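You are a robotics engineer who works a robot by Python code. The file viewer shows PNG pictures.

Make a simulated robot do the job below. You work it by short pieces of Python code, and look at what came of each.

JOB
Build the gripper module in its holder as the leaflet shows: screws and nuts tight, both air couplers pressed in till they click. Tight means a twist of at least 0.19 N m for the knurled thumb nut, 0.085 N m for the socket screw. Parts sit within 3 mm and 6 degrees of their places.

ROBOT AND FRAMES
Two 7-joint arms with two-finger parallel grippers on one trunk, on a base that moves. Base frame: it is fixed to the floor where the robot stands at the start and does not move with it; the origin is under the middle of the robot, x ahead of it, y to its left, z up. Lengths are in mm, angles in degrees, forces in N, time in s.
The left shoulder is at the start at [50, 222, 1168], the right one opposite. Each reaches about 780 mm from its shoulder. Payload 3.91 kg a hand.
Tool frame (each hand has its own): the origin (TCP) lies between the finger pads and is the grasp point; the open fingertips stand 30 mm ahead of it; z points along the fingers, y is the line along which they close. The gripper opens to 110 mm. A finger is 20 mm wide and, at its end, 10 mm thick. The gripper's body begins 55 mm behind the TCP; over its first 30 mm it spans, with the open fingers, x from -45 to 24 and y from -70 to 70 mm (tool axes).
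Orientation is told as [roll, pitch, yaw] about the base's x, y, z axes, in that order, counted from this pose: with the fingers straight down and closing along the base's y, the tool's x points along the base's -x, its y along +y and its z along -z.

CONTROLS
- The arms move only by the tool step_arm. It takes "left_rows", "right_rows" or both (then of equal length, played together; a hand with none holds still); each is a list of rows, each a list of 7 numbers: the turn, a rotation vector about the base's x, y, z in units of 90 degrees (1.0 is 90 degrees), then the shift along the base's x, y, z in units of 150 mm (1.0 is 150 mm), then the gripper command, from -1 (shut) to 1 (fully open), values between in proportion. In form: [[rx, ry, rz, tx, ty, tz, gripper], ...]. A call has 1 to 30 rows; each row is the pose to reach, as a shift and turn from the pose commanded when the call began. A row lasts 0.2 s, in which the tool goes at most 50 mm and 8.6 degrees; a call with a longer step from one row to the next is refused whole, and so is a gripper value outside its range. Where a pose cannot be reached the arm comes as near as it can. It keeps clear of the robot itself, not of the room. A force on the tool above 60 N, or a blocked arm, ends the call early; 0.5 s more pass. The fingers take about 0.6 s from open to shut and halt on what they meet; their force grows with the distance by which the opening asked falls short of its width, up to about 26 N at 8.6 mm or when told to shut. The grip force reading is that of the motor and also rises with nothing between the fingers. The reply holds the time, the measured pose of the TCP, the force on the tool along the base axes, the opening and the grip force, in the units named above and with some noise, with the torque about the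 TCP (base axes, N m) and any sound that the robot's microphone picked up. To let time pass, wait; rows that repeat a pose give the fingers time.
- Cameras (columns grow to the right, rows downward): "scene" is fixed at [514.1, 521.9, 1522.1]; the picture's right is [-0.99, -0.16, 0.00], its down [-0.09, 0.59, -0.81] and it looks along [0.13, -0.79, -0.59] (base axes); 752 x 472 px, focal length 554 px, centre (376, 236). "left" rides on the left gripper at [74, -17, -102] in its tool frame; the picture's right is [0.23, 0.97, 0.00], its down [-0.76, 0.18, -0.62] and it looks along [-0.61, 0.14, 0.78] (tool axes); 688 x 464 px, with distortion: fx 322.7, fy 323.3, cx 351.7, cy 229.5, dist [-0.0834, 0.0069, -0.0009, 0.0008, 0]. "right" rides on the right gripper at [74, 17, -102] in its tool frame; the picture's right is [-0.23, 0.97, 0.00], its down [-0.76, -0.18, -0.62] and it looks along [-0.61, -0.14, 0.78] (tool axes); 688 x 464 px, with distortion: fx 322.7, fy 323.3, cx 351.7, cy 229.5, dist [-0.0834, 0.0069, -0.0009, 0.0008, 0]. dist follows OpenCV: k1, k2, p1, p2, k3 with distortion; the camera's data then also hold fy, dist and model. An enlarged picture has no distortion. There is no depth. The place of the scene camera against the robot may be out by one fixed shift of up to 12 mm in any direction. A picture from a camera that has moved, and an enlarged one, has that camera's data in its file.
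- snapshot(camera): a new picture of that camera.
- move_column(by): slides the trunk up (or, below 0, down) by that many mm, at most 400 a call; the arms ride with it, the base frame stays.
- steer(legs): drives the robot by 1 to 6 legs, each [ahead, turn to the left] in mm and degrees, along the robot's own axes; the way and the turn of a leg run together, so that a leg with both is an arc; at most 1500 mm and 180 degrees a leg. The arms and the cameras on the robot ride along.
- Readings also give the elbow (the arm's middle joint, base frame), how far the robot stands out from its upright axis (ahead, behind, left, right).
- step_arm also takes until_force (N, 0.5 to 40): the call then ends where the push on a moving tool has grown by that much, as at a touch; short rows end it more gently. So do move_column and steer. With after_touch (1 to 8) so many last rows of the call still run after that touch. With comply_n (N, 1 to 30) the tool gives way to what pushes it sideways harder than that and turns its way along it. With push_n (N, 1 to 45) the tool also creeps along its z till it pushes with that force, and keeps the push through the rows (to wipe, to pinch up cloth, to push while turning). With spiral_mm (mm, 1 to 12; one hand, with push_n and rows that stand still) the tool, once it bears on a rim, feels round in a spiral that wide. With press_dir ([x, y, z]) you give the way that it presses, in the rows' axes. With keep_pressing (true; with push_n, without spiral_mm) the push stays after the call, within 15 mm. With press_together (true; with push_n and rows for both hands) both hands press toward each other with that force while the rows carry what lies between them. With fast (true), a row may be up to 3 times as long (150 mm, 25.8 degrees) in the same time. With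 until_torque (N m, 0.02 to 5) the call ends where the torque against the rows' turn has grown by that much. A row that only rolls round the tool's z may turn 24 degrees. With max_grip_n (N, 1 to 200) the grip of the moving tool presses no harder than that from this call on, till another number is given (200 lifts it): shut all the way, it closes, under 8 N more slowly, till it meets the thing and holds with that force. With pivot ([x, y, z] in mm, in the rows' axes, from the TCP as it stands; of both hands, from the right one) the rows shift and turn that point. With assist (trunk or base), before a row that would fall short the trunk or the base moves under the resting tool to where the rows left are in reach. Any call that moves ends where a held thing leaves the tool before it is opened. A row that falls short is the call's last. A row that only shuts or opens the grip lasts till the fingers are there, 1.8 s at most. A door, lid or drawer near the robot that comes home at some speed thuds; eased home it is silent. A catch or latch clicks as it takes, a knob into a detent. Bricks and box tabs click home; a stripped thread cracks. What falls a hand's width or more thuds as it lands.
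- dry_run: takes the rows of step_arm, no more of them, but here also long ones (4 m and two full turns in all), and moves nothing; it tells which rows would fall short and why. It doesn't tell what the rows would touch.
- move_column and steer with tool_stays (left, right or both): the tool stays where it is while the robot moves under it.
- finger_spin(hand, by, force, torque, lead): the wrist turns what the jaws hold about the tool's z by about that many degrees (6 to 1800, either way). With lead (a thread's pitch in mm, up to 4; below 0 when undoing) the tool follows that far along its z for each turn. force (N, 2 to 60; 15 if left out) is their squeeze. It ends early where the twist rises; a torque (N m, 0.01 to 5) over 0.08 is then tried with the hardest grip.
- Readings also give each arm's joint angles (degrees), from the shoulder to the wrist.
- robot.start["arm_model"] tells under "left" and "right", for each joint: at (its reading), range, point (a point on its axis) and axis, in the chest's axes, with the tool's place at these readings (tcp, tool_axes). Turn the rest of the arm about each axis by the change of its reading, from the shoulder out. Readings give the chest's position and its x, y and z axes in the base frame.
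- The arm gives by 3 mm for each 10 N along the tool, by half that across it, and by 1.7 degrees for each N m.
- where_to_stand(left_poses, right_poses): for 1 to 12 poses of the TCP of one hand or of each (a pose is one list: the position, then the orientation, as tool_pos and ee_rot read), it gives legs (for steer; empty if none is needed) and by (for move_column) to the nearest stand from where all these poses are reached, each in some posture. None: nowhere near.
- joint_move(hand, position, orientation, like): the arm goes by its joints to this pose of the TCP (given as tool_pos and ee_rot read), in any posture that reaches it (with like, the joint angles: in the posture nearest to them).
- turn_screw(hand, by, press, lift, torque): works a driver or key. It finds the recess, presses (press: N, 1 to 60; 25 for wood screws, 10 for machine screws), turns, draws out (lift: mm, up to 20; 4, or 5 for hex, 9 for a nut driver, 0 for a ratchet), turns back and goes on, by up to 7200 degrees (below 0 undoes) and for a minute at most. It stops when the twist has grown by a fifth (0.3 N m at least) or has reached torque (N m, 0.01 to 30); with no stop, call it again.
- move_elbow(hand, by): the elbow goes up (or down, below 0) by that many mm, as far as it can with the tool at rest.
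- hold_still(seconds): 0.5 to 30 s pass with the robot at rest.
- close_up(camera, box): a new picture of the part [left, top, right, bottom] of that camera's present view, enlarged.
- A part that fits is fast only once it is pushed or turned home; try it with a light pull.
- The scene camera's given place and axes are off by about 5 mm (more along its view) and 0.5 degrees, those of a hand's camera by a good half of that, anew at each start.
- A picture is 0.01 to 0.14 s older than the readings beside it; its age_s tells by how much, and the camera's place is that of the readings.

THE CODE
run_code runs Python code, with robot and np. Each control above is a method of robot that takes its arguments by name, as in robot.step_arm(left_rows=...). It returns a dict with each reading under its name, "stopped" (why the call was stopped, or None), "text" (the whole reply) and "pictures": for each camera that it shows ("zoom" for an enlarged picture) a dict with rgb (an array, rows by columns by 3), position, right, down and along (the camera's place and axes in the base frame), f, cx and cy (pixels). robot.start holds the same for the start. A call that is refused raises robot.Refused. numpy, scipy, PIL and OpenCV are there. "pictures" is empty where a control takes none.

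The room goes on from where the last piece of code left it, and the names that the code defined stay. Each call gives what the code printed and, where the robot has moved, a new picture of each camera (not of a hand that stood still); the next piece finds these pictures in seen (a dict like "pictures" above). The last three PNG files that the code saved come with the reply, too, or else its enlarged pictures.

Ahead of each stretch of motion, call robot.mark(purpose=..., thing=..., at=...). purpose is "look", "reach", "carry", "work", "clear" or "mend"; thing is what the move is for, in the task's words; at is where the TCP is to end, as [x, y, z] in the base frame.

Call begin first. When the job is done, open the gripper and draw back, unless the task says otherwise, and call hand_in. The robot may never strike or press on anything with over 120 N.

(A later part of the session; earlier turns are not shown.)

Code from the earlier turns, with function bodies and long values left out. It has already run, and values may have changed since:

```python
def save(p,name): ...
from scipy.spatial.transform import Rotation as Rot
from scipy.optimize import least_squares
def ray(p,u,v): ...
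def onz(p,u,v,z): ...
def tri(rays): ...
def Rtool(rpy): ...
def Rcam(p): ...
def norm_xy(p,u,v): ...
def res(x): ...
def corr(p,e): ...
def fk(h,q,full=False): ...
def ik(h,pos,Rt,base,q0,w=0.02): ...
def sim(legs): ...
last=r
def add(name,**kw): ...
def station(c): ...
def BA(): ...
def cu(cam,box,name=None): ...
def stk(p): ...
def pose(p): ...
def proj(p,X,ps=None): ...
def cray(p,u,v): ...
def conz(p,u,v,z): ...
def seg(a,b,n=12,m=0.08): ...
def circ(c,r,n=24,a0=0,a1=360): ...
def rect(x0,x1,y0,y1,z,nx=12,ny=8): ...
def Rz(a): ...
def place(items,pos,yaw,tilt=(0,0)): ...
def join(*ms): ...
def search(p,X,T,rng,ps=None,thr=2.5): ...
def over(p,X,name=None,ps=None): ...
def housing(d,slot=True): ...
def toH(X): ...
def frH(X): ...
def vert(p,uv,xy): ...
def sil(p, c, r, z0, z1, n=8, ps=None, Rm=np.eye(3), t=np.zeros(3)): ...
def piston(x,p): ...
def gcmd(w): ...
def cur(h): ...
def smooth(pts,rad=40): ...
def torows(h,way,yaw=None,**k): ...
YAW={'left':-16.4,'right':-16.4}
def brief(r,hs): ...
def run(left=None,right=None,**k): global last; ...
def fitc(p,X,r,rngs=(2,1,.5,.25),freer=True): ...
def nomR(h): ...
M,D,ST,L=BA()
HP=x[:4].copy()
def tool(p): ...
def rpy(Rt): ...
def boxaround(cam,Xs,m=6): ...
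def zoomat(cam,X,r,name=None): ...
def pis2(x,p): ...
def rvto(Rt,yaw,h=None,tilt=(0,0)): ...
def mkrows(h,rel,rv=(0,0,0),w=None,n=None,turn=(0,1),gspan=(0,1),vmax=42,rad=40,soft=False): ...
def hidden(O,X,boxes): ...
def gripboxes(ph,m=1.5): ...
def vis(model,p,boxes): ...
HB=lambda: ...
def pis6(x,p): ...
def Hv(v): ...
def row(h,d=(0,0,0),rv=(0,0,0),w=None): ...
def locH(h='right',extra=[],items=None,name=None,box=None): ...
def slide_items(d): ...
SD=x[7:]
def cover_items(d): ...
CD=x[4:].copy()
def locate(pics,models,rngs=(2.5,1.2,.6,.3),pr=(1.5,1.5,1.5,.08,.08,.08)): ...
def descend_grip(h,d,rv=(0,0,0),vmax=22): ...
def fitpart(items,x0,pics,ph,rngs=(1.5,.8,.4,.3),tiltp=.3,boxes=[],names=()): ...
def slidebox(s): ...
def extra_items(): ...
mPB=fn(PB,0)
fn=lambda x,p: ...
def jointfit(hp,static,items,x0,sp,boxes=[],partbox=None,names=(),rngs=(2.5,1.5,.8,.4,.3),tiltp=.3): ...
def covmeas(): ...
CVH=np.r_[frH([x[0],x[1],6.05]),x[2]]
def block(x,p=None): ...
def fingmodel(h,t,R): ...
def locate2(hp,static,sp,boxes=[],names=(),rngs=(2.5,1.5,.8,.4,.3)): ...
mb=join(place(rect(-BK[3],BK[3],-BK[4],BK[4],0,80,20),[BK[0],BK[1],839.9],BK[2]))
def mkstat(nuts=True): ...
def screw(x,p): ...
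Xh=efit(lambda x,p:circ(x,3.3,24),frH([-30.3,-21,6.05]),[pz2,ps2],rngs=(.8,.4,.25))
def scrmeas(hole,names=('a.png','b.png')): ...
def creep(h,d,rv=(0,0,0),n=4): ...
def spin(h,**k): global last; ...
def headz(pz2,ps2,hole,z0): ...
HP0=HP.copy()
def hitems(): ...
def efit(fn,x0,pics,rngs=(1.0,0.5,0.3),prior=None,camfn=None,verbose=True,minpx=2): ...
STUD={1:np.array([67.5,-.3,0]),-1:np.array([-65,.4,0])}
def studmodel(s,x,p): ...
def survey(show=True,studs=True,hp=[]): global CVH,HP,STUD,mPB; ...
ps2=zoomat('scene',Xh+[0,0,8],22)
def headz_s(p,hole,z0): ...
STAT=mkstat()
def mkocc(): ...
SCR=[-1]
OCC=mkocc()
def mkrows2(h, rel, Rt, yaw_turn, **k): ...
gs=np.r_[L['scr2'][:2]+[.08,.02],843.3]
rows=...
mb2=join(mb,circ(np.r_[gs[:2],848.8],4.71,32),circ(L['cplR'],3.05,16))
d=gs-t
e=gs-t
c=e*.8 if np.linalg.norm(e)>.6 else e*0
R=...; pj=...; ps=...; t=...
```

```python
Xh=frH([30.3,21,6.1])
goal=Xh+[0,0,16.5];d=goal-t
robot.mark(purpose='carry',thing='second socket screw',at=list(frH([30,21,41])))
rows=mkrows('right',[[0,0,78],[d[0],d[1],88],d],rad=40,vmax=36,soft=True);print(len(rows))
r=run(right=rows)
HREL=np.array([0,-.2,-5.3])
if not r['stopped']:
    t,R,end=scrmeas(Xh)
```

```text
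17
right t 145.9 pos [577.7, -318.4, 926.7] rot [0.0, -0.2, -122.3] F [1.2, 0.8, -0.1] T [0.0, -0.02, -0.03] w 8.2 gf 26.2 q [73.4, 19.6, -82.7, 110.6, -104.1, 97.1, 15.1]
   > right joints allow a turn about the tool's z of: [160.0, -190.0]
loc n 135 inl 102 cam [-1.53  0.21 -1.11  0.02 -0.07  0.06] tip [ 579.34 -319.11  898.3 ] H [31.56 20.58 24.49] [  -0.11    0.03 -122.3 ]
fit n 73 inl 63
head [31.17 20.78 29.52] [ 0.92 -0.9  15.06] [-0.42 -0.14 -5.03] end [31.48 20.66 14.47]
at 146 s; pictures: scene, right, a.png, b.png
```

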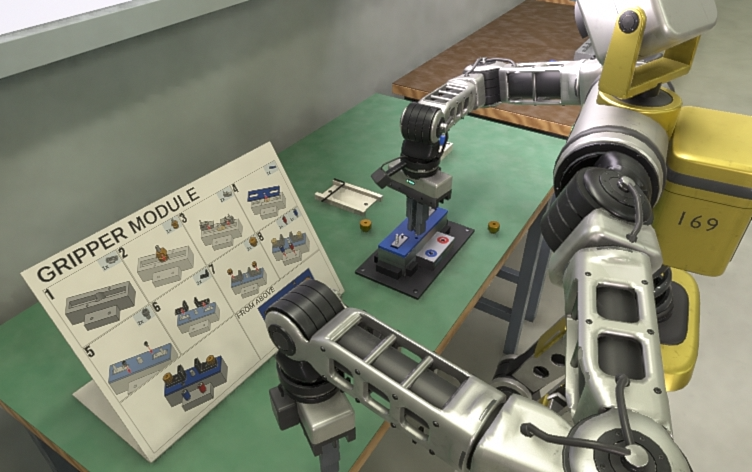

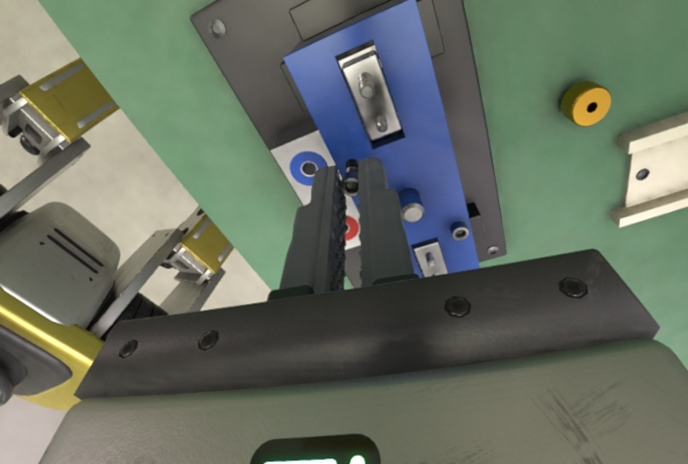

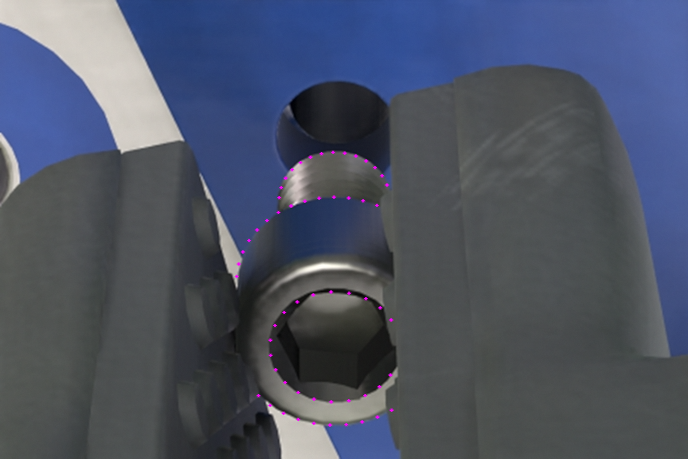

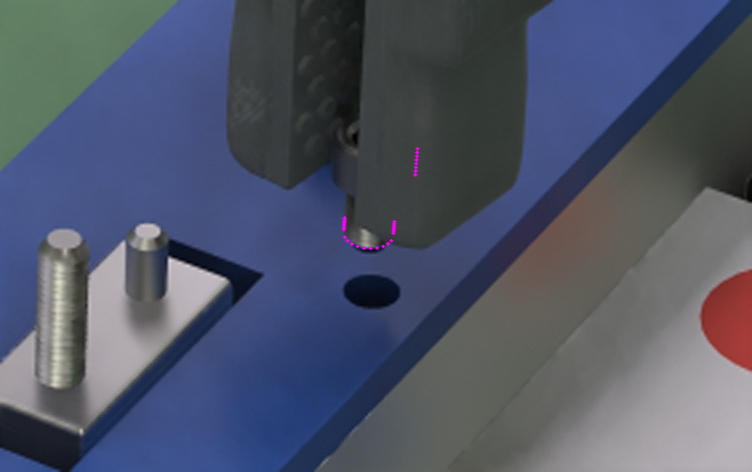

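```python
HREL=np.array([-.42,-.14,-5.03])
d=Xh-end;d[2]=-6.8
r=run(right=creep('right',d*[.85,.85,1]))
t,R,end=scrmeas(Xh)
e=Xh-end;e[2]=0;print(e)
if np.linalg.norm(e)<.75:
    rows=[row('right',e+[0,0,-z]) for z in(.6,1.4,2.4,3.6,4.8,6,7,7.8,8.6,9.4,10.2)]
    r=run(right=rows,until_force=4)
    pj=cu('right',[170,0,500,230]);pz2=cu('right',[318,140,388,205],'a.png');ps2=zoomat('scene',Xh+[0,0,8],22,'b.png')
    t,R=locate2([pj],STAT,[ps2],boxes=OCC)
```

```text
right t 147.2 pos [577.5, -319.2, 920.5] rot [0.0, -0.3, -122.3] F [-0.2, -0.1, 1.0] T [-0.05, -0.02, 0.03] w 8.2 gf 25.6 q [72.7, 19.9, -83.3, 110.6, -105.0, 96.4, 14.8]
   > right joints allow a turn about the tool's z of: [160.0, -190.0]
loc n 123 inl 98 cam [-1.37 -0.64 -0.28  0.02 -0.07 -0.02] tip [ 578.4  -320.26  891.13] H [30.13 21.01 17.32] [  -0.05    0.01 -122.2 ]
fit n 73 inl 64
head [29.68 21.24 22.25] [ 1.01 -1.11 15.04] [-0.48 -0.16 -4.94] end [30.04 21.07  7.22]
[0.17 0.21 0.  ]
right t 149.7 pos [577.4, -319.8, 913.5] rot [-0.1, -0.3, -122.3] F [-0.6, 0.3, 0.0] T [0.01, 0.02, 0.01] w 8.2 gf 25.8 q [72.1, 20.0, -83.9, 110.3, -105.8, 95.7, 14.5]
   > right joints allow a turn about the tool's z of: [160.0, -190.0]
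   > stopped in row 10 (right hand): the force on the tool changed by as much as was asked; the commanded pose now lies on the row's line, as far along as the tool got
STOPPED stopped in row 10 (right hand): the force on the tool changed by as much as was asked; the commanded pose now lies on the row's line, as far along as the tool got
loc n 112 inl 83 cam [-0.65 -0.17  0.35  0.01 -0.04  0.  ] tip [ 578.53 -320.49  884.67] H [29.97 20.81 10.86] [  -0.09   -0.07 -122.2 ]
at 150 s; pictures: scene, right, a.png, b.png
```

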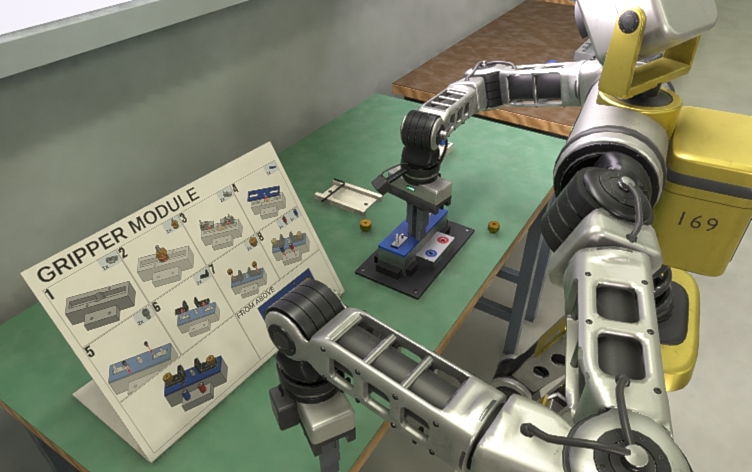

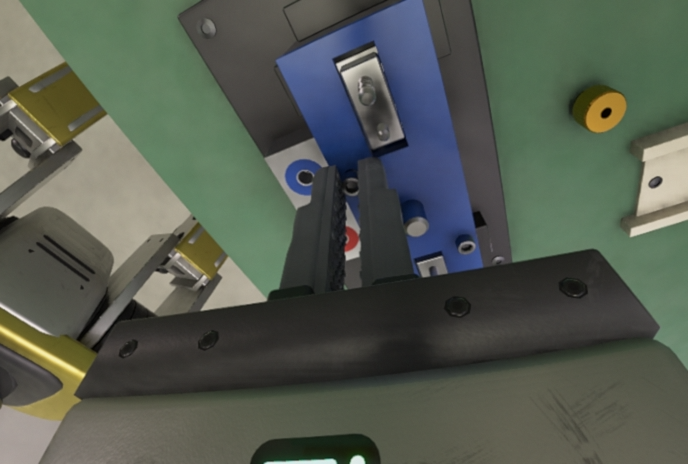

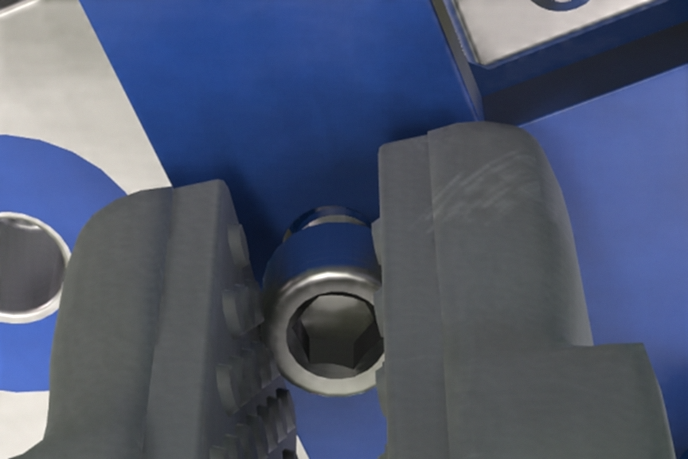

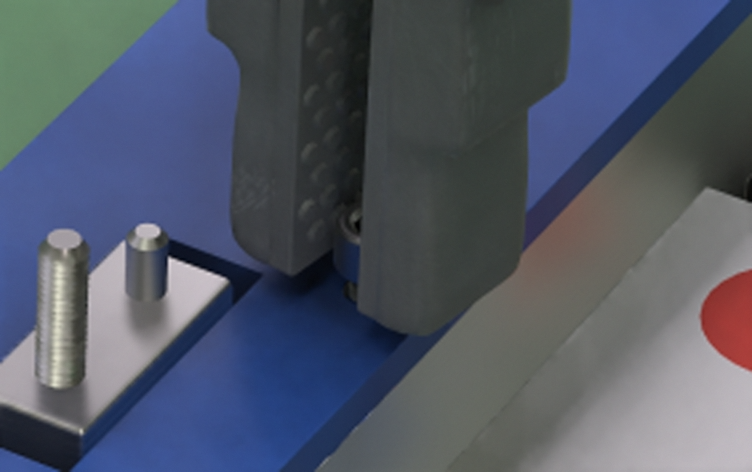

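```python
robot.mark(purpose='work',thing='second socket screw',at=list(frH([30,21,37.5])))
def rollrows(h,deg,d0=(0,0,0),d1=None,w=None,step=23.5):
    n=int(np.ceil(abs(deg)/step));d0=np.array(d0,float);d1=d0 if d1 is None else np.array(d1,float)
    return [row(h,d0+(d1-d0)*(i/n),(0,0,deg*i/n),w) for i in range(1,n+1)]
def where(h='right',c=None,names=('a.png','b.png')):
    pj=cu(h,[150,0,540,260]);ps2=zoomat('scene',(Xh if c is None else c)+[0,0,8],26)
    return locate2([pj],STAT,[ps2],boxes=OCC,names=names)
rows=rollrows('right',-135,(0,0,-.2),(0,0,-.6))
print(robot.dry_run(right_rows=rows)['text'])
r=run(right=rows,until_torque=0.12)
SCR=[1,-1];OCC=mkocc()
t,R=where()
```

```text
every row is in reach
right t 151.3 pos [577.3, -320.1, 913.2] rot [-0.1, 0.3, 102.4] F [-0.7, -3.4, -0.3] T [-0.07, 0.06, 0.02] w 8.2 gf 26.6 q [65.9, 19.1, -77.8, 110.4, -110.5, 101.3, 148.0]
   > right joints allow a turn about the tool's z of: [30.0, -320.0]
loc n 161 inl 143 cam [-1.    1.2  -0.03  0.02  0.02 -0.04] tip [ 578.33 -320.88  884.45] H [29.54 20.84 10.64] [ -0.13   0.37 102.48]
at 151 s; pictures: scene, right, a.png, b.png
```

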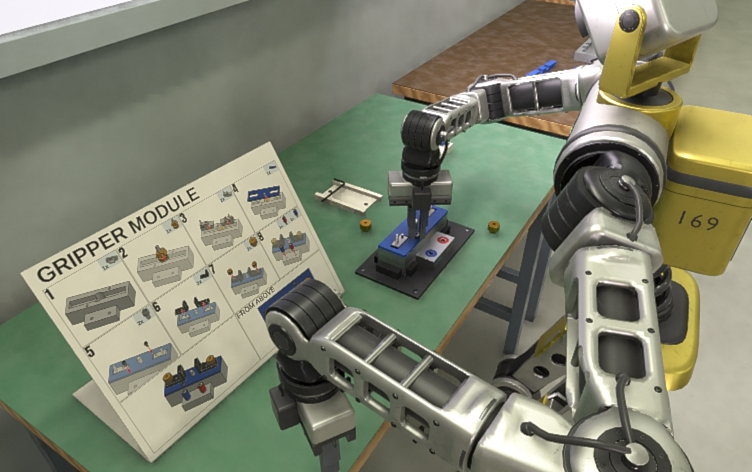

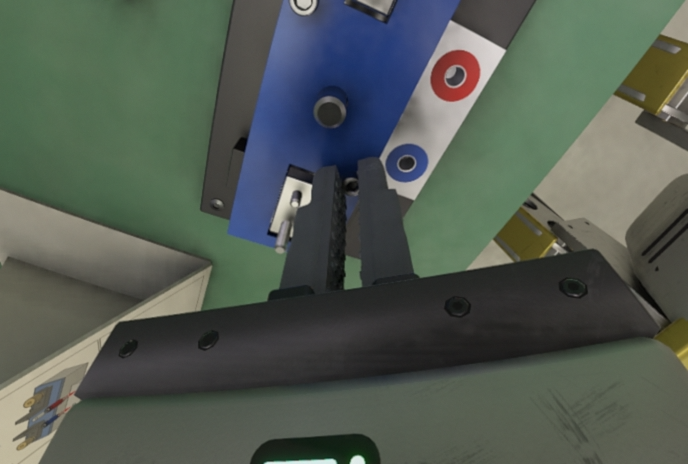

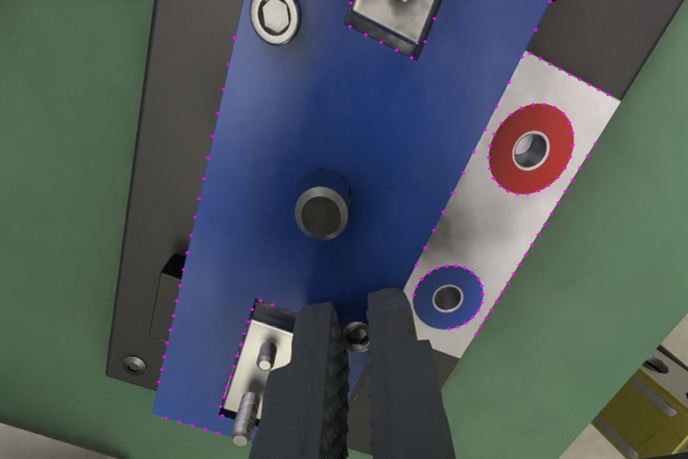

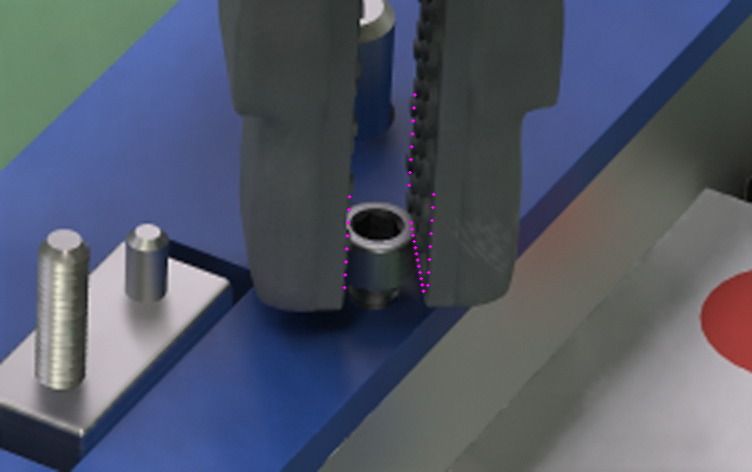

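```python
c=Hv([.3,.1,0])
r=run(right=[row('right',w=13.5)]+rollrows('right',270,c,w=13.5),until_torque=0.15)
t,R=where()
ps2=zoomat('scene',Xh+[0,0,8],22);print(headz_s(ps2,frH([30,21,0]),15.4))
pz2=cu('right',[318,140,388,205]);print(headz(pz2,None,frH([30,21,0]),15.4))
```

```text
right t 154.6 pos [578.3, -319.5, 914.5] rot [0.0, -0.4, 13.3] F [0.0, 0.3, -0.2] T [0.01, 0.0, 0.0] w 13.2 gf 0.0 q [83.3, 20.1, -96.0, 110.6, -99.2, 84.3, -118.3]
   > right joints allow a turn about the tool's z of: [300.0, -50.0]
loc n 154 inl 142 cam [ 0.16  0.54  1.02 -0.01  0.09 -0.03] tip [ 578.81 -319.46  883.34] H [31.03 20.94  9.53] [-0.06 -0.23 13.22]
[15.4  0.   0. ]
[15.71  0.01 -0.04]
at 155 s; pictures: scene, right, a.png, b.png, c.png
```

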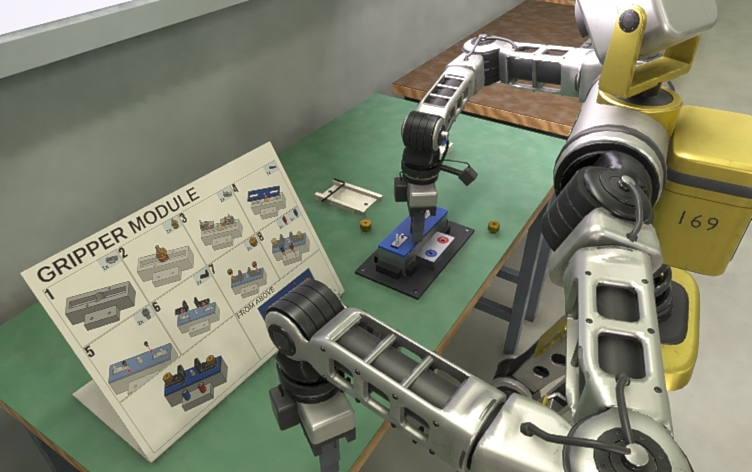

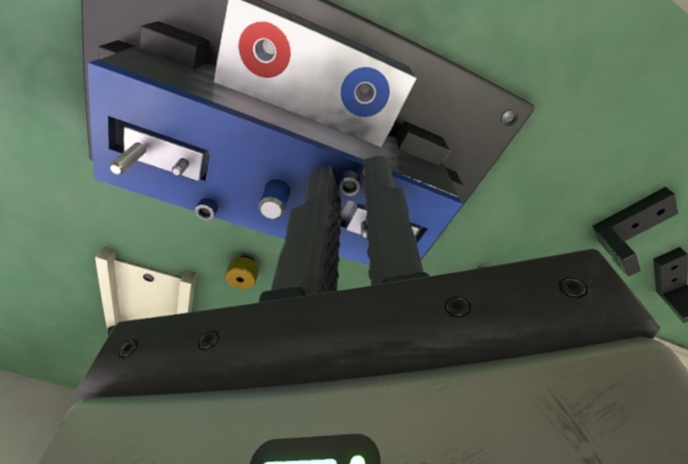

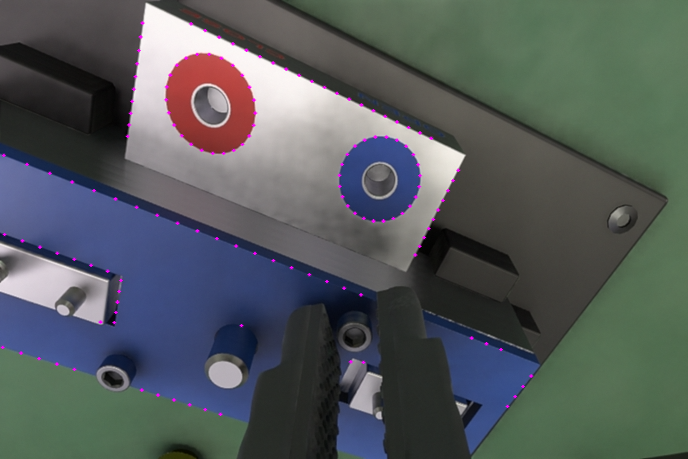

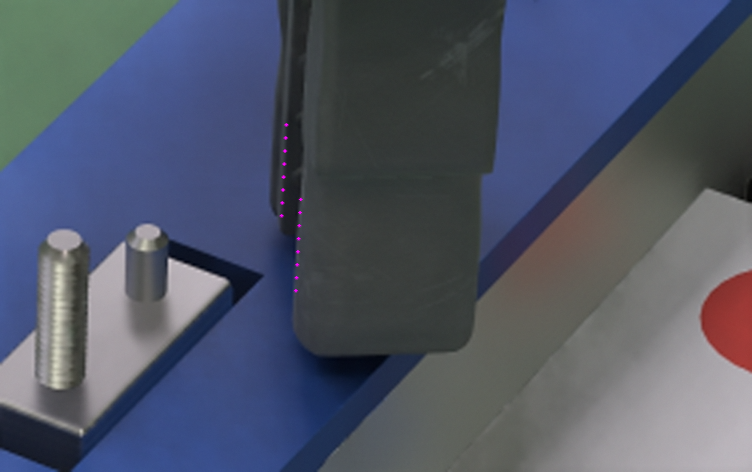

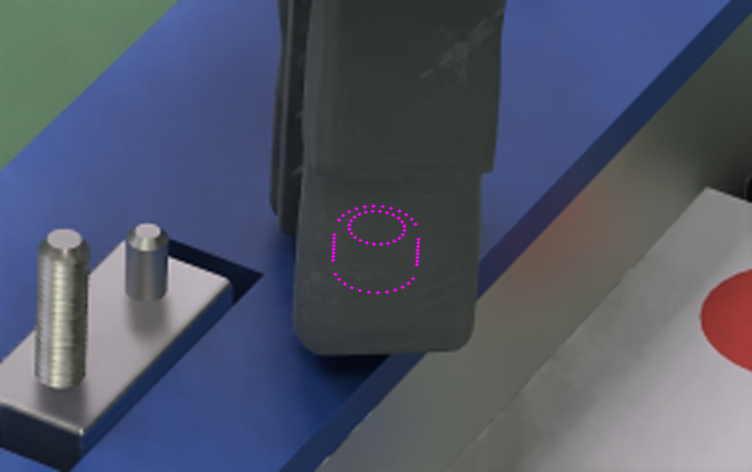

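```python
up=Hv([-.7,0,1.3])
r=run(right=[row('right',up),row('right',up,w=0)])
r=run(right=rollrows('right',-280,-up*.3,-up),until_torque=0.12)
t,R=where()
ps2=zoomat('scene',Xh+[0,0,8],22);print(headz_s(ps2,frH([30,21,0]),14.8))
```

```text
right t 155.2 pos [577.7, -319.2, 914.7] rot [0.0, -0.1, 12.8] F [-0.2, 0.1, 0.3] T [0.01, 0.08, -0.02] w 9.1 gf 25.9 q [83.4, 20.3, -95.8, 110.6, -98.7, 84.5, -118.2]
   > right joints allow a turn about the tool's z of: [300.0, -50.0]
right t 158.1 pos [577.6, -320.7, 913.1] rot [-0.1, 0.2, 92.7] F [0.4, -3.2, 1.0] T [-0.04, 0.0, 0.0] w 9.1 gf 26.0 q [65.3, 19.0, -77.1, 110.5, -110.9, 102.0, 157.5]
   > right joints allow a turn about the tool's z of: [20.0, -330.0]
loc n 160 inl 133 cam [-1.98  0.55 -0.27 -0.    0.07 -0.01] tip [ 578.36 -321.    883.65] H [29.43 20.76  9.84] [-0.21  0.28 92.77]
[15.22 -0.06 -0.  ]
at 158 s; pictures: scene, right, a.png, b.png, c.png
```

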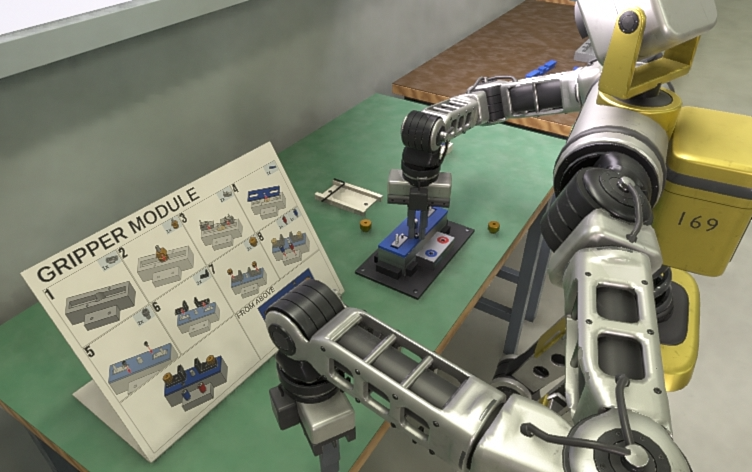

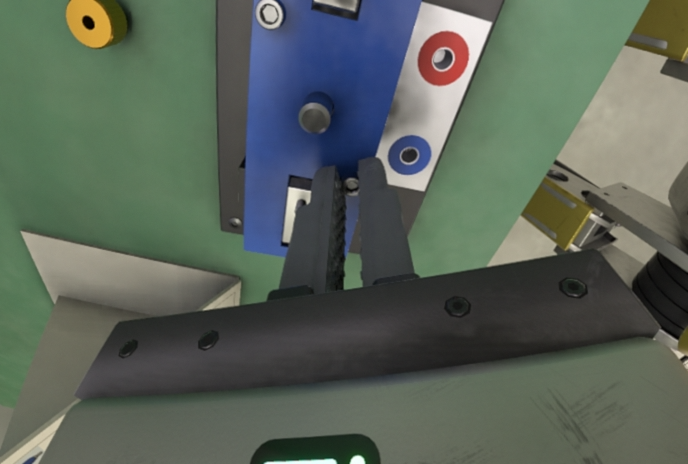

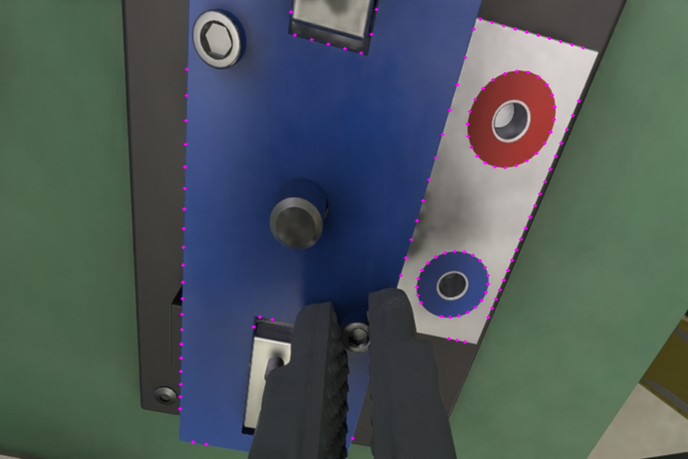

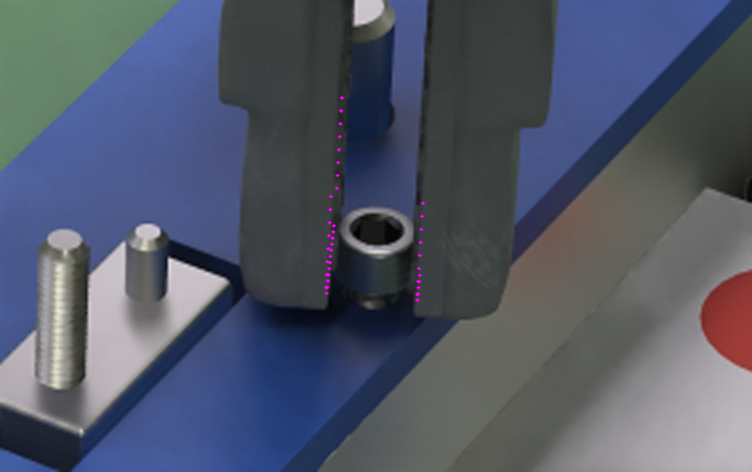

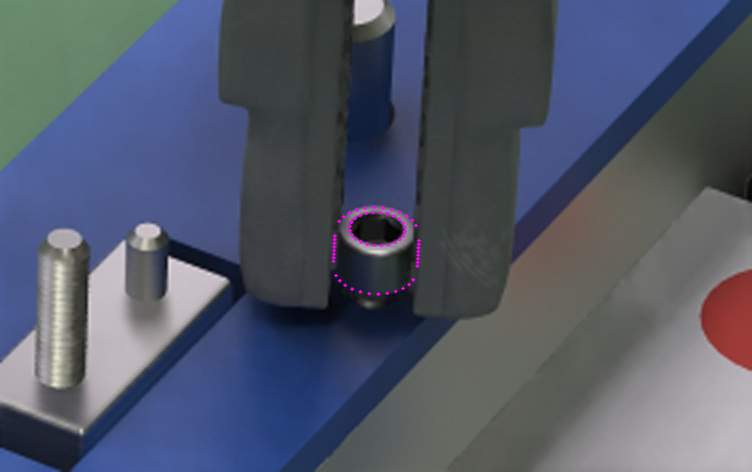

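```python
def longstroke(h,deg,up,wopen,tq=0.12,down=None,back=None):
    up=np.array(up,float);down=-up if down is None else np.array(down,float)
    rows=[row(h,w=wopen)]+rollrows(h,back or deg,up,w=wopen)
    rows+=[rows[-1],rows[-1][:6]+[-1.0]]
    r=run(**{h:rows})
    if r['stopped']: return r
    return run(**{h:rollrows(h,-deg,down*.3,down)},until_torque=tq)
up=Hv([-.5,0,1.3])
for i in range(2):
    r=longstroke('right',280,up,13.5,down=Hv([.7,0,-1.2]))
    if r['stopped']: break
t,R=where()
ps2=zoomat('scene',Xh+[0,0,8],22);print(headz_s(ps2,frH([30,21,0]),13.4))
```

```text
right t 161.9 pos [578.2, -320.5, 915.1] rot [0.1, -0.3, 12.8] F [0.2, 0.1, -0.2] T [-0.02, 0.02, 0.01] w 8.3 gf 26.0 q [83.4, 20.4, -95.5, 110.9, -98.9, 84.7, -118.1]
   > left_mean force: [-0.16, -0.2, -0.01]
   > right_mean force: [0.04, 0.12, -0.14]
   > right joints allow a turn about the tool's z of: [300.0, -50.0]
right t 165.0 pos [577.7, -320.2, 913.4] rot [0.1, 0.2, 92.3] F [-2.5, -3.4, 0.3] T [-0.1, 0.06, -0.02] w 8.3 gf 25.8 q [65.5, 18.9, -77.3, 110.3, -110.5, 101.8, 157.8]
   > right joints allow a turn about the tool's z of: [20.0, -330.0]
right t 168.8 pos [578.6, -320.5, 915.1] rot [-0.1, -0.2, 12.9] F [0.5, -1.9, 0.6] T [-0.02, -0.04, 0.01] w 8.9 gf 25.7 q [83.6, 20.1, -95.8, 110.6, -98.7, 84.7, -118.2]
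   > left_mean force: [-0.05, -0.21, 0.0]
   > right_mean force: [0.32, -0.98, -0.06]
   > right joints allow a turn about the tool's z of: [300.0, -50.0]
right t 171.7 pos [576.9, -319.9, 913.6] rot [0.0, 0.0, 92.3] F [-2.2, -2.3, 2.6] T [-0.08, 0.16, 0.04] w 8.8 gf 26.6 q [65.1, 19.0, -77.0, 110.5, -110.9, 101.7, 157.7]
   > right joints allow a turn about the tool's z of: [20.0, -330.0]
loc n 161 inl 132 cam [ 0.25  0.64  0.3   0.    0.03 -0.04] tip [ 578.32 -320.32  884.24] H [30.05 21.06 10.43] [-0.19  0.03 92.45]
[13.63  0.06 -0.  ]
at 172 s; pictures: scene, a.png, b.png, c.png
```

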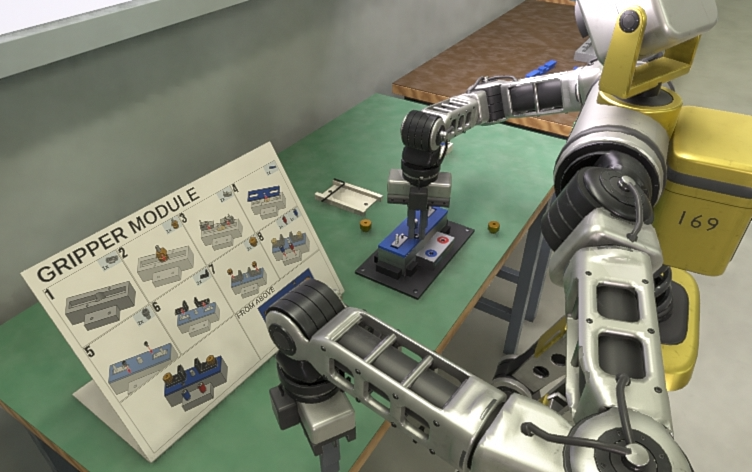

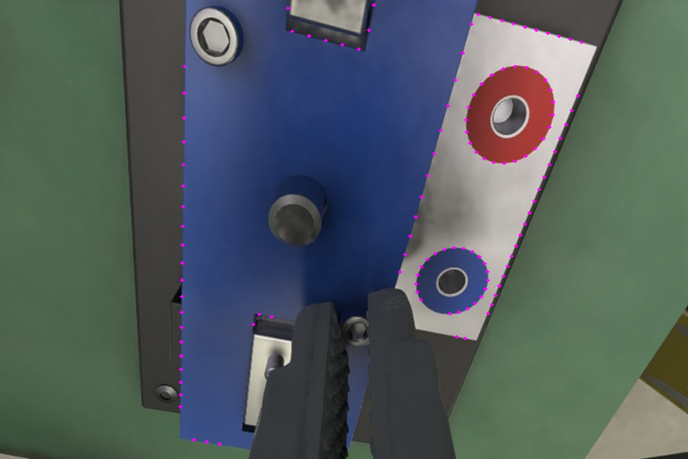

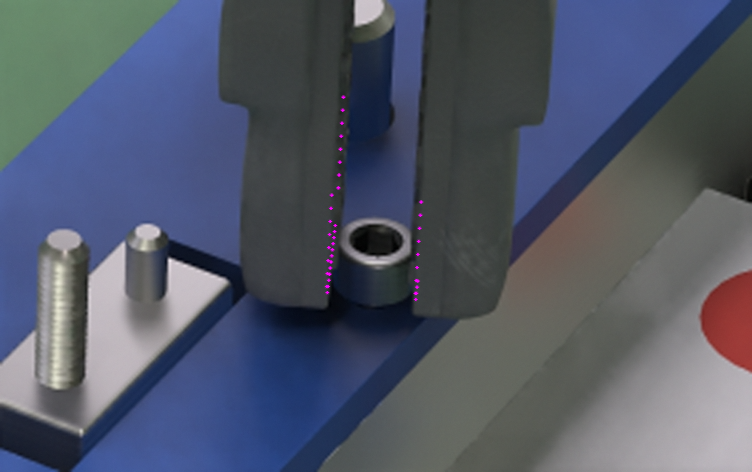

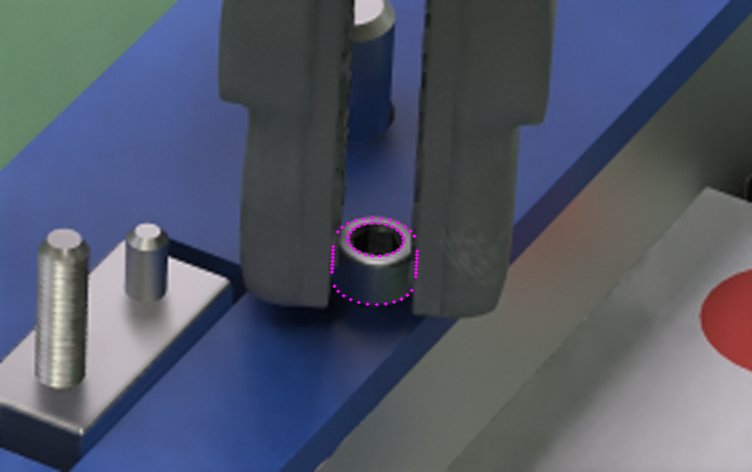

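```python
r=longstroke('right',280,Hv([-.9,0,0.9]),13.5,down=Hv([.3,0.2,-1.0]))
ps2=zoomat('scene',Xh+[0,0,8],22);print(headz_s(ps2,frH([30,21,0]),12.8))
if not r['stopped']:
    up=Hv([-.4,0,1.0])
    rows=[row('right',w=13.5)]+rollrows('right',-124+267.5,up,w=13.5)
    r=run(right=rows)
    t,R=where()
```

```text
right t 176.2 pos [578.4, -320.5, 914.0] rot [0.0, -0.1, 12.8] F [-0.3, -0.3, 0.6] T [-0.01, -0.01, -0.01] w 8.8 gf 26.5 q [83.5, 20.2, -95.7, 110.5, -98.7, 84.7, -118.2]
   > left_mean force: [0.09, 0.12, 0.09]
   > right_mean force: [-0.19, -0.06, -0.03]
   > right joints allow a turn about the tool's z of: [300.0, -50.0]
right t 179.0 pos [577.8, -320.7, 915.4] rot [-0.1, 0.0, 92.9] F [-0.7, -2.3, 2.4] T [-0.1, -0.02, 0.0] w 7.7 gf 26.0 q [65.4, 19.1, -77.2, 110.5, -110.7, 101.8, 157.3]
   > right joints allow a turn about the tool's z of: [20.0, -330.0]
[12.88 -0.01 -0.  ]
right t 181.3 pos [577.7, -320.9, 915.6] rot [-0.3, -0.2, -123.4] F [0.4, 0.0, 0.2] T [0.02, 0.01, 0.01] w 13.6 gf 0.0 q [76.5, 20.3, -88.4, 110.3, -102.7, 91.5, 16.8]
   > right joints allow a turn about the tool's z of: [160.0, -190.0]
loc n 118 inl 92 cam [-0.31 -0.45 -0.4   0.02 -0.07  0.02] tip [ 578.3  -320.27  884.76] H [30.09 21.09 10.95] [  -0.27    0.03 -123.45]
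at 181 s; pictures: scene, right, c.png, a.png, b.png
```

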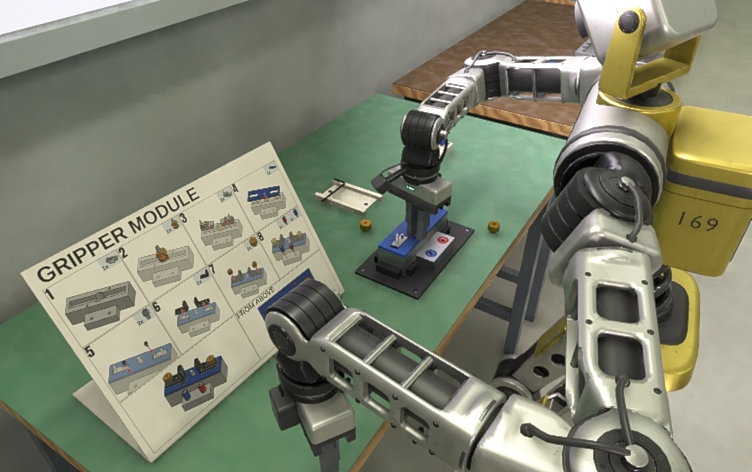

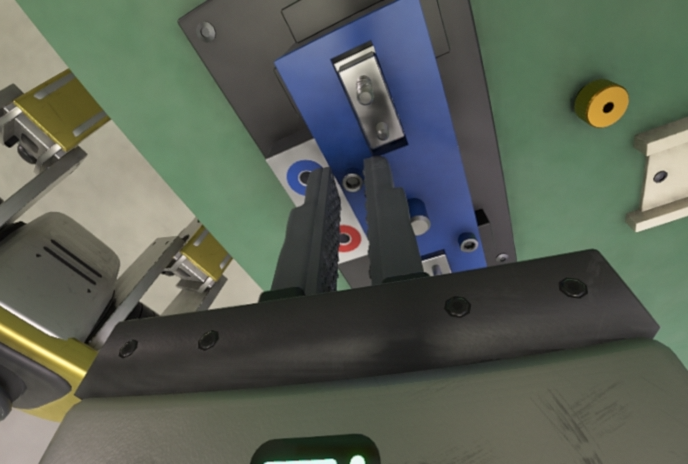

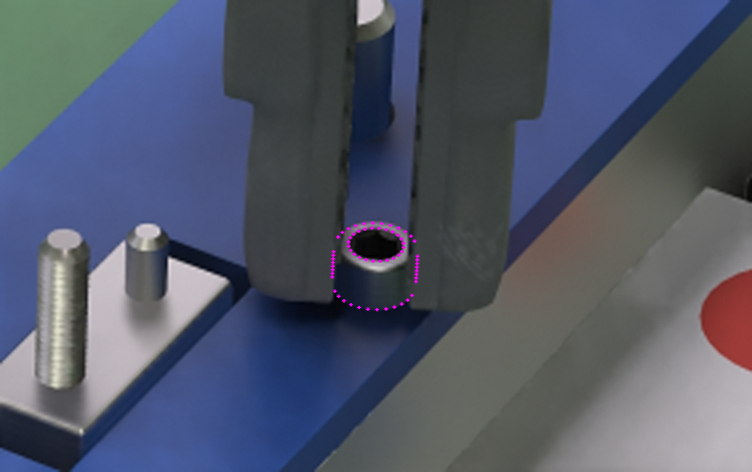

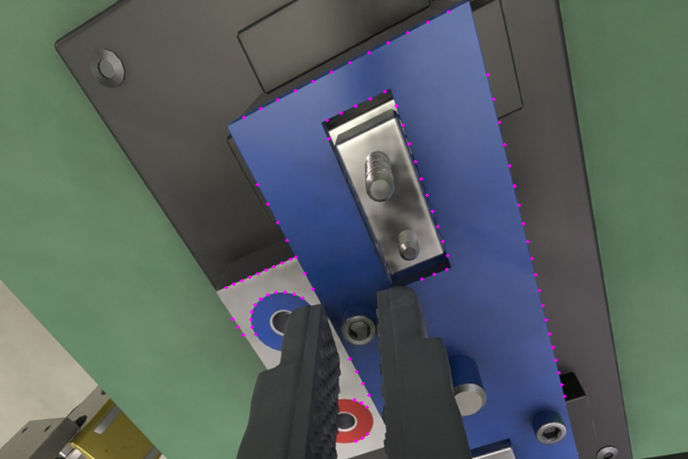

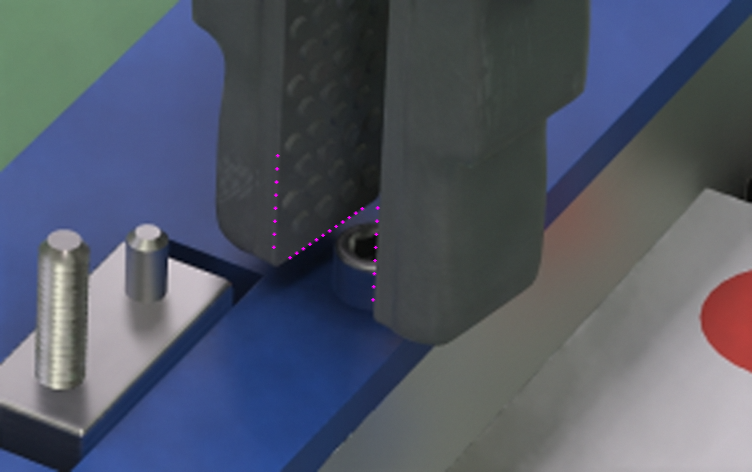

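```python
dn=np.array([0,0,-3.5])
r=run(right=creep('right',dn,n=2)+[row('right',dn,w=0)])
t,R=where()
for i in range(5):
    r=run(right=rollrows('right',-84,(0,0,-.2),Hv([.3,0,-.9]),step=14.1),until_torque=0.13)
    if r['stopped']: break
    rows=[row('right',w=13.5)]+rollrows('right',84,Hv([-.3,0,.9]),w=13.5);rows+=[rows[-1],rows[-1][:6]+[-1.0]]
    r=run(right=rows)
    if r['stopped'] or np.linalg.norm(r['right_force'])>8: break
t,R=where()
```

```text
right t 182.3 pos [577.6, -319.3, 910.5] rot [-0.2, -0.1, -123.8] F [0.3, -0.4, 1.7] T [-0.05, -0.07, -0.02] w 8.6 gf 26.2 q [76.1, 20.3, -88.7, 110.1, -103.2, 91.2, 16.9]
   > right joints allow a turn about the tool's z of: [160.0, -190.0]
loc n 103 inl 79 cam [-0.61  0.14  0.09  0.04 -0.03 -0.08] tip [ 578.65 -320.46  881.03] H [30.04 20.7   7.23] [  -0.35   -0.1  -123.72]
right t 183.9 pos [577.7, -319.6, 910.2] rot [0.2, -0.1, 152.2] F [0.2, -2.5, 0.3] T [-0.05, 0.0, 0.03] w 8.6 gf 26.3 q [69.7, 19.8, -82.2, 110.2, -107.6, 97.2, 99.3]
   > right joints allow a turn about the tool's z of: [80.0, -270.0]
right t 186.3 pos [577.7, -319.3, 910.6] rot [0.0, -0.1, -123.6] F [2.2, -0.6, 0.5] T [-0.02, -0.06, 0.0] w 8.5 gf 26.0 q [76.0, 20.3, -88.6, 110.2, -103.5, 91.4, 16.7]
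   > left_mean force: [-0.21, 0.32, 0.08]
   > right_mean force: [0.31, -0.31, 0.2]
   > right joints allow a turn about the tool's z of: [160.0, -190.0]
right t 187.9 pos [577.7, -319.6, 910.3] rot [0.1, 0.0, 152.0] F [0.3, -2.6, 2.7] T [0.01, 0.0, 0.05] w 8.5 gf 25.7 q [70.2, 19.9, -82.9, 110.1, -107.4, 96.5, 99.5]
   > right joints allow a turn about the tool's z of: [80.0, -270.0]
right t 190.1 pos [577.3, -319.5, 910.8] rot [0.2, -0.2, -123.6] F [1.6, 0.2, 0.0] T [-0.04, -0.08, -0.03] w 8.5 gf 25.9 q [76.4, 20.3, -89.2, 110.3, -103.4, 91.0, 17.0]
   > left_mean force: [-0.03, -0.02, 0.0]
   > right_mean force: [0.39, -0.18, 0.1]
   > right joints allow a turn about the tool's z of: [160.0, -190.0]
right t 192.2 pos [577.8, -319.6, 910.6] rot [0.2, 0.1, 152.4] F [-0.7, -2.2, 2.4] T [-0.11, -0.01, 0.08] w 8.6 gf 25.9 q [69.9, 19.8, -82.5, 110.2, -107.7, 97.0, 99.2]
   > right joints allow a turn about the tool's z of: [80.0, -270.0]
right t 194.6 pos [577.6, -319.3, 911.0] rot [0.1, -0.3, -123.5] F [-0.6, 1.0, 0.6] T [0.06, 0.05, 0.02] w 8.5 gf 26.5 q [76.2, 20.2, -88.9, 110.1, -103.3, 91.3, 16.7]
   > left_mean force: [0.06, 0.29, 0.09]
   > right_mean force: [-0.21, 0.24, -0.33]
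   > right joints allow a turn about the tool's z of: [160.0, -190.0]
right t 196.6 pos [577.1, -320.9, 910.6] rot [-0.2, 0.0, 152.5] F [-0.5, 0.6, 0.0] T [0.02, -0.02, 0.12] w 9.2 gf 26.1 q [69.5, 20.1, -82.1, 110.5, -107.9, 96.9, 99.0]
   > right joints allow a turn about the tool's z of: [80.0, -270.0]
right t 198.8 pos [577.4, -321.2, 911.1] rot [0.1, -0.2, -123.6] F [0.1, -0.6, 0.4] T [-0.05, -0.04, -0.01] w 8.3 gf 26.6 q [75.9, 20.4, -88.6, 110.4, -103.7, 91.4, 16.8]
   > left_mean force: [0.38, -0.24, 0.07]
   > right_mean force: [0.11, -0.02, 0.48]
   > right joints allow a turn about the tool's z of: [160.0, -190.0]
right t 200.8 pos [577.0, -320.8, 910.2] rot [-0.1, 0.0, 152.3] F [0.0, 1.1, 3.3] T [-0.01, 0.01, 0.14] w 9.1 gf 26.0 q [69.1, 19.9, -81.8, 110.4, -108.3, 97.3, 99.1]
   > right joints allow a turn about the tool's z of: [80.0, -270.0]
right t 203.1 pos [577.6, -320.8, 911.1] rot [0.1, -0.1, -123.6] F [-0.1, -0.8, 0.3] T [-0.05, 0.0, 0.0] w 8.6 gf 25.9 q [75.7, 20.3, -88.4, 110.3, -103.8, 91.6, 16.7]
   > left_mean force: [-0.19, -0.08, 0.05]
   > right_mean force: [-0.33, -0.09, -0.29]
   > right joints allow a turn about the tool's z of: [160.0, -190.0]
loc n 93 inl 72 cam [-0.84 -0.45 -0.33  0.01  0.01 -0.1 ] tip [ 578.8  -320.47  881.93] H [30.09 20.55  8.12] [  -0.01    0.05 -123.55]
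at 203 s; pictures: scene, right, a.png, b.png
```

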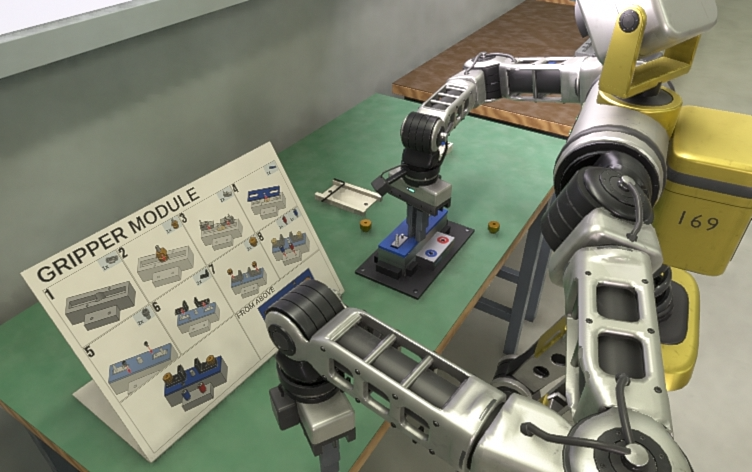

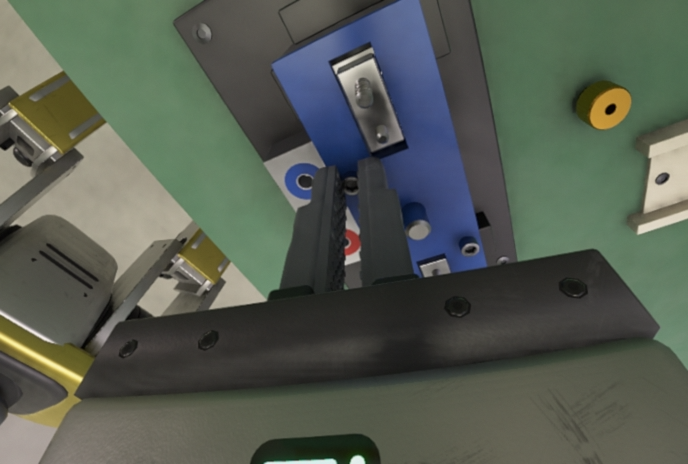

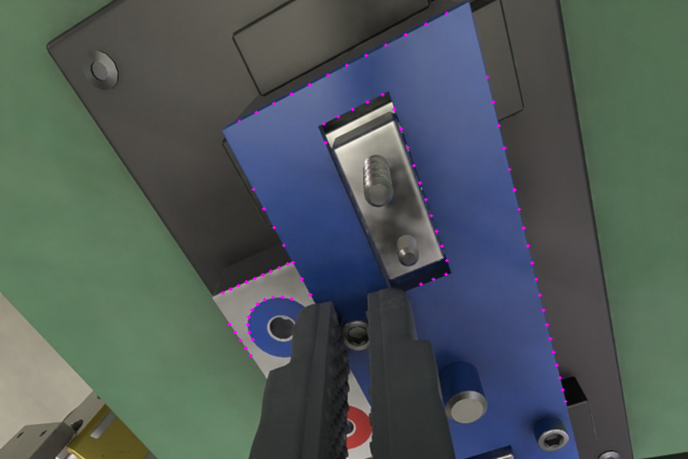

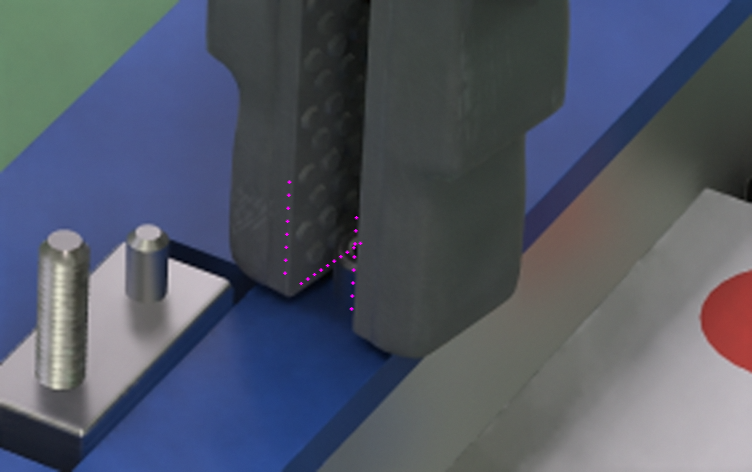

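```python
def meantorque(h,n=4):
    global last
    T=[last[h+'_ft_torque'][2]]
    for i in range(n):
        last=robot.step_arm(**{h+'_rows':[row(h)]});T.append(last[h+'_ft_torque'][2])
    print('Tz',T,np.mean(T));return np.mean(T)
pA=cu('right',[325,160,378,205],'a.png')
r=run(right=rollrows('right',-24,(0,0,0),(0,0,-.3),step=8.1),until_torque=0.16)
meantorque('right',3)
pB=cu('right',[325,160,378,205],'b.png')
```

```text
right t 204.4 pos [577.4, -321.0, 911.0] rot [0.1, -0.1, -147.3] F [-0.6, 0.5, 2.4] T [-0.02, 0.01, 0.1] w 8.9 gf 26.2 q [73.9, 20.2, -86.6, 110.3, -104.9, 93.2, 40.0]
   > right joints allow a turn about the tool's z of: [140.0, -210.0]
Tz [0.1, 0.07, 0.08, 0.04] 0.0725
at 205 s; pictures: scene, right, a.png, b.png
```

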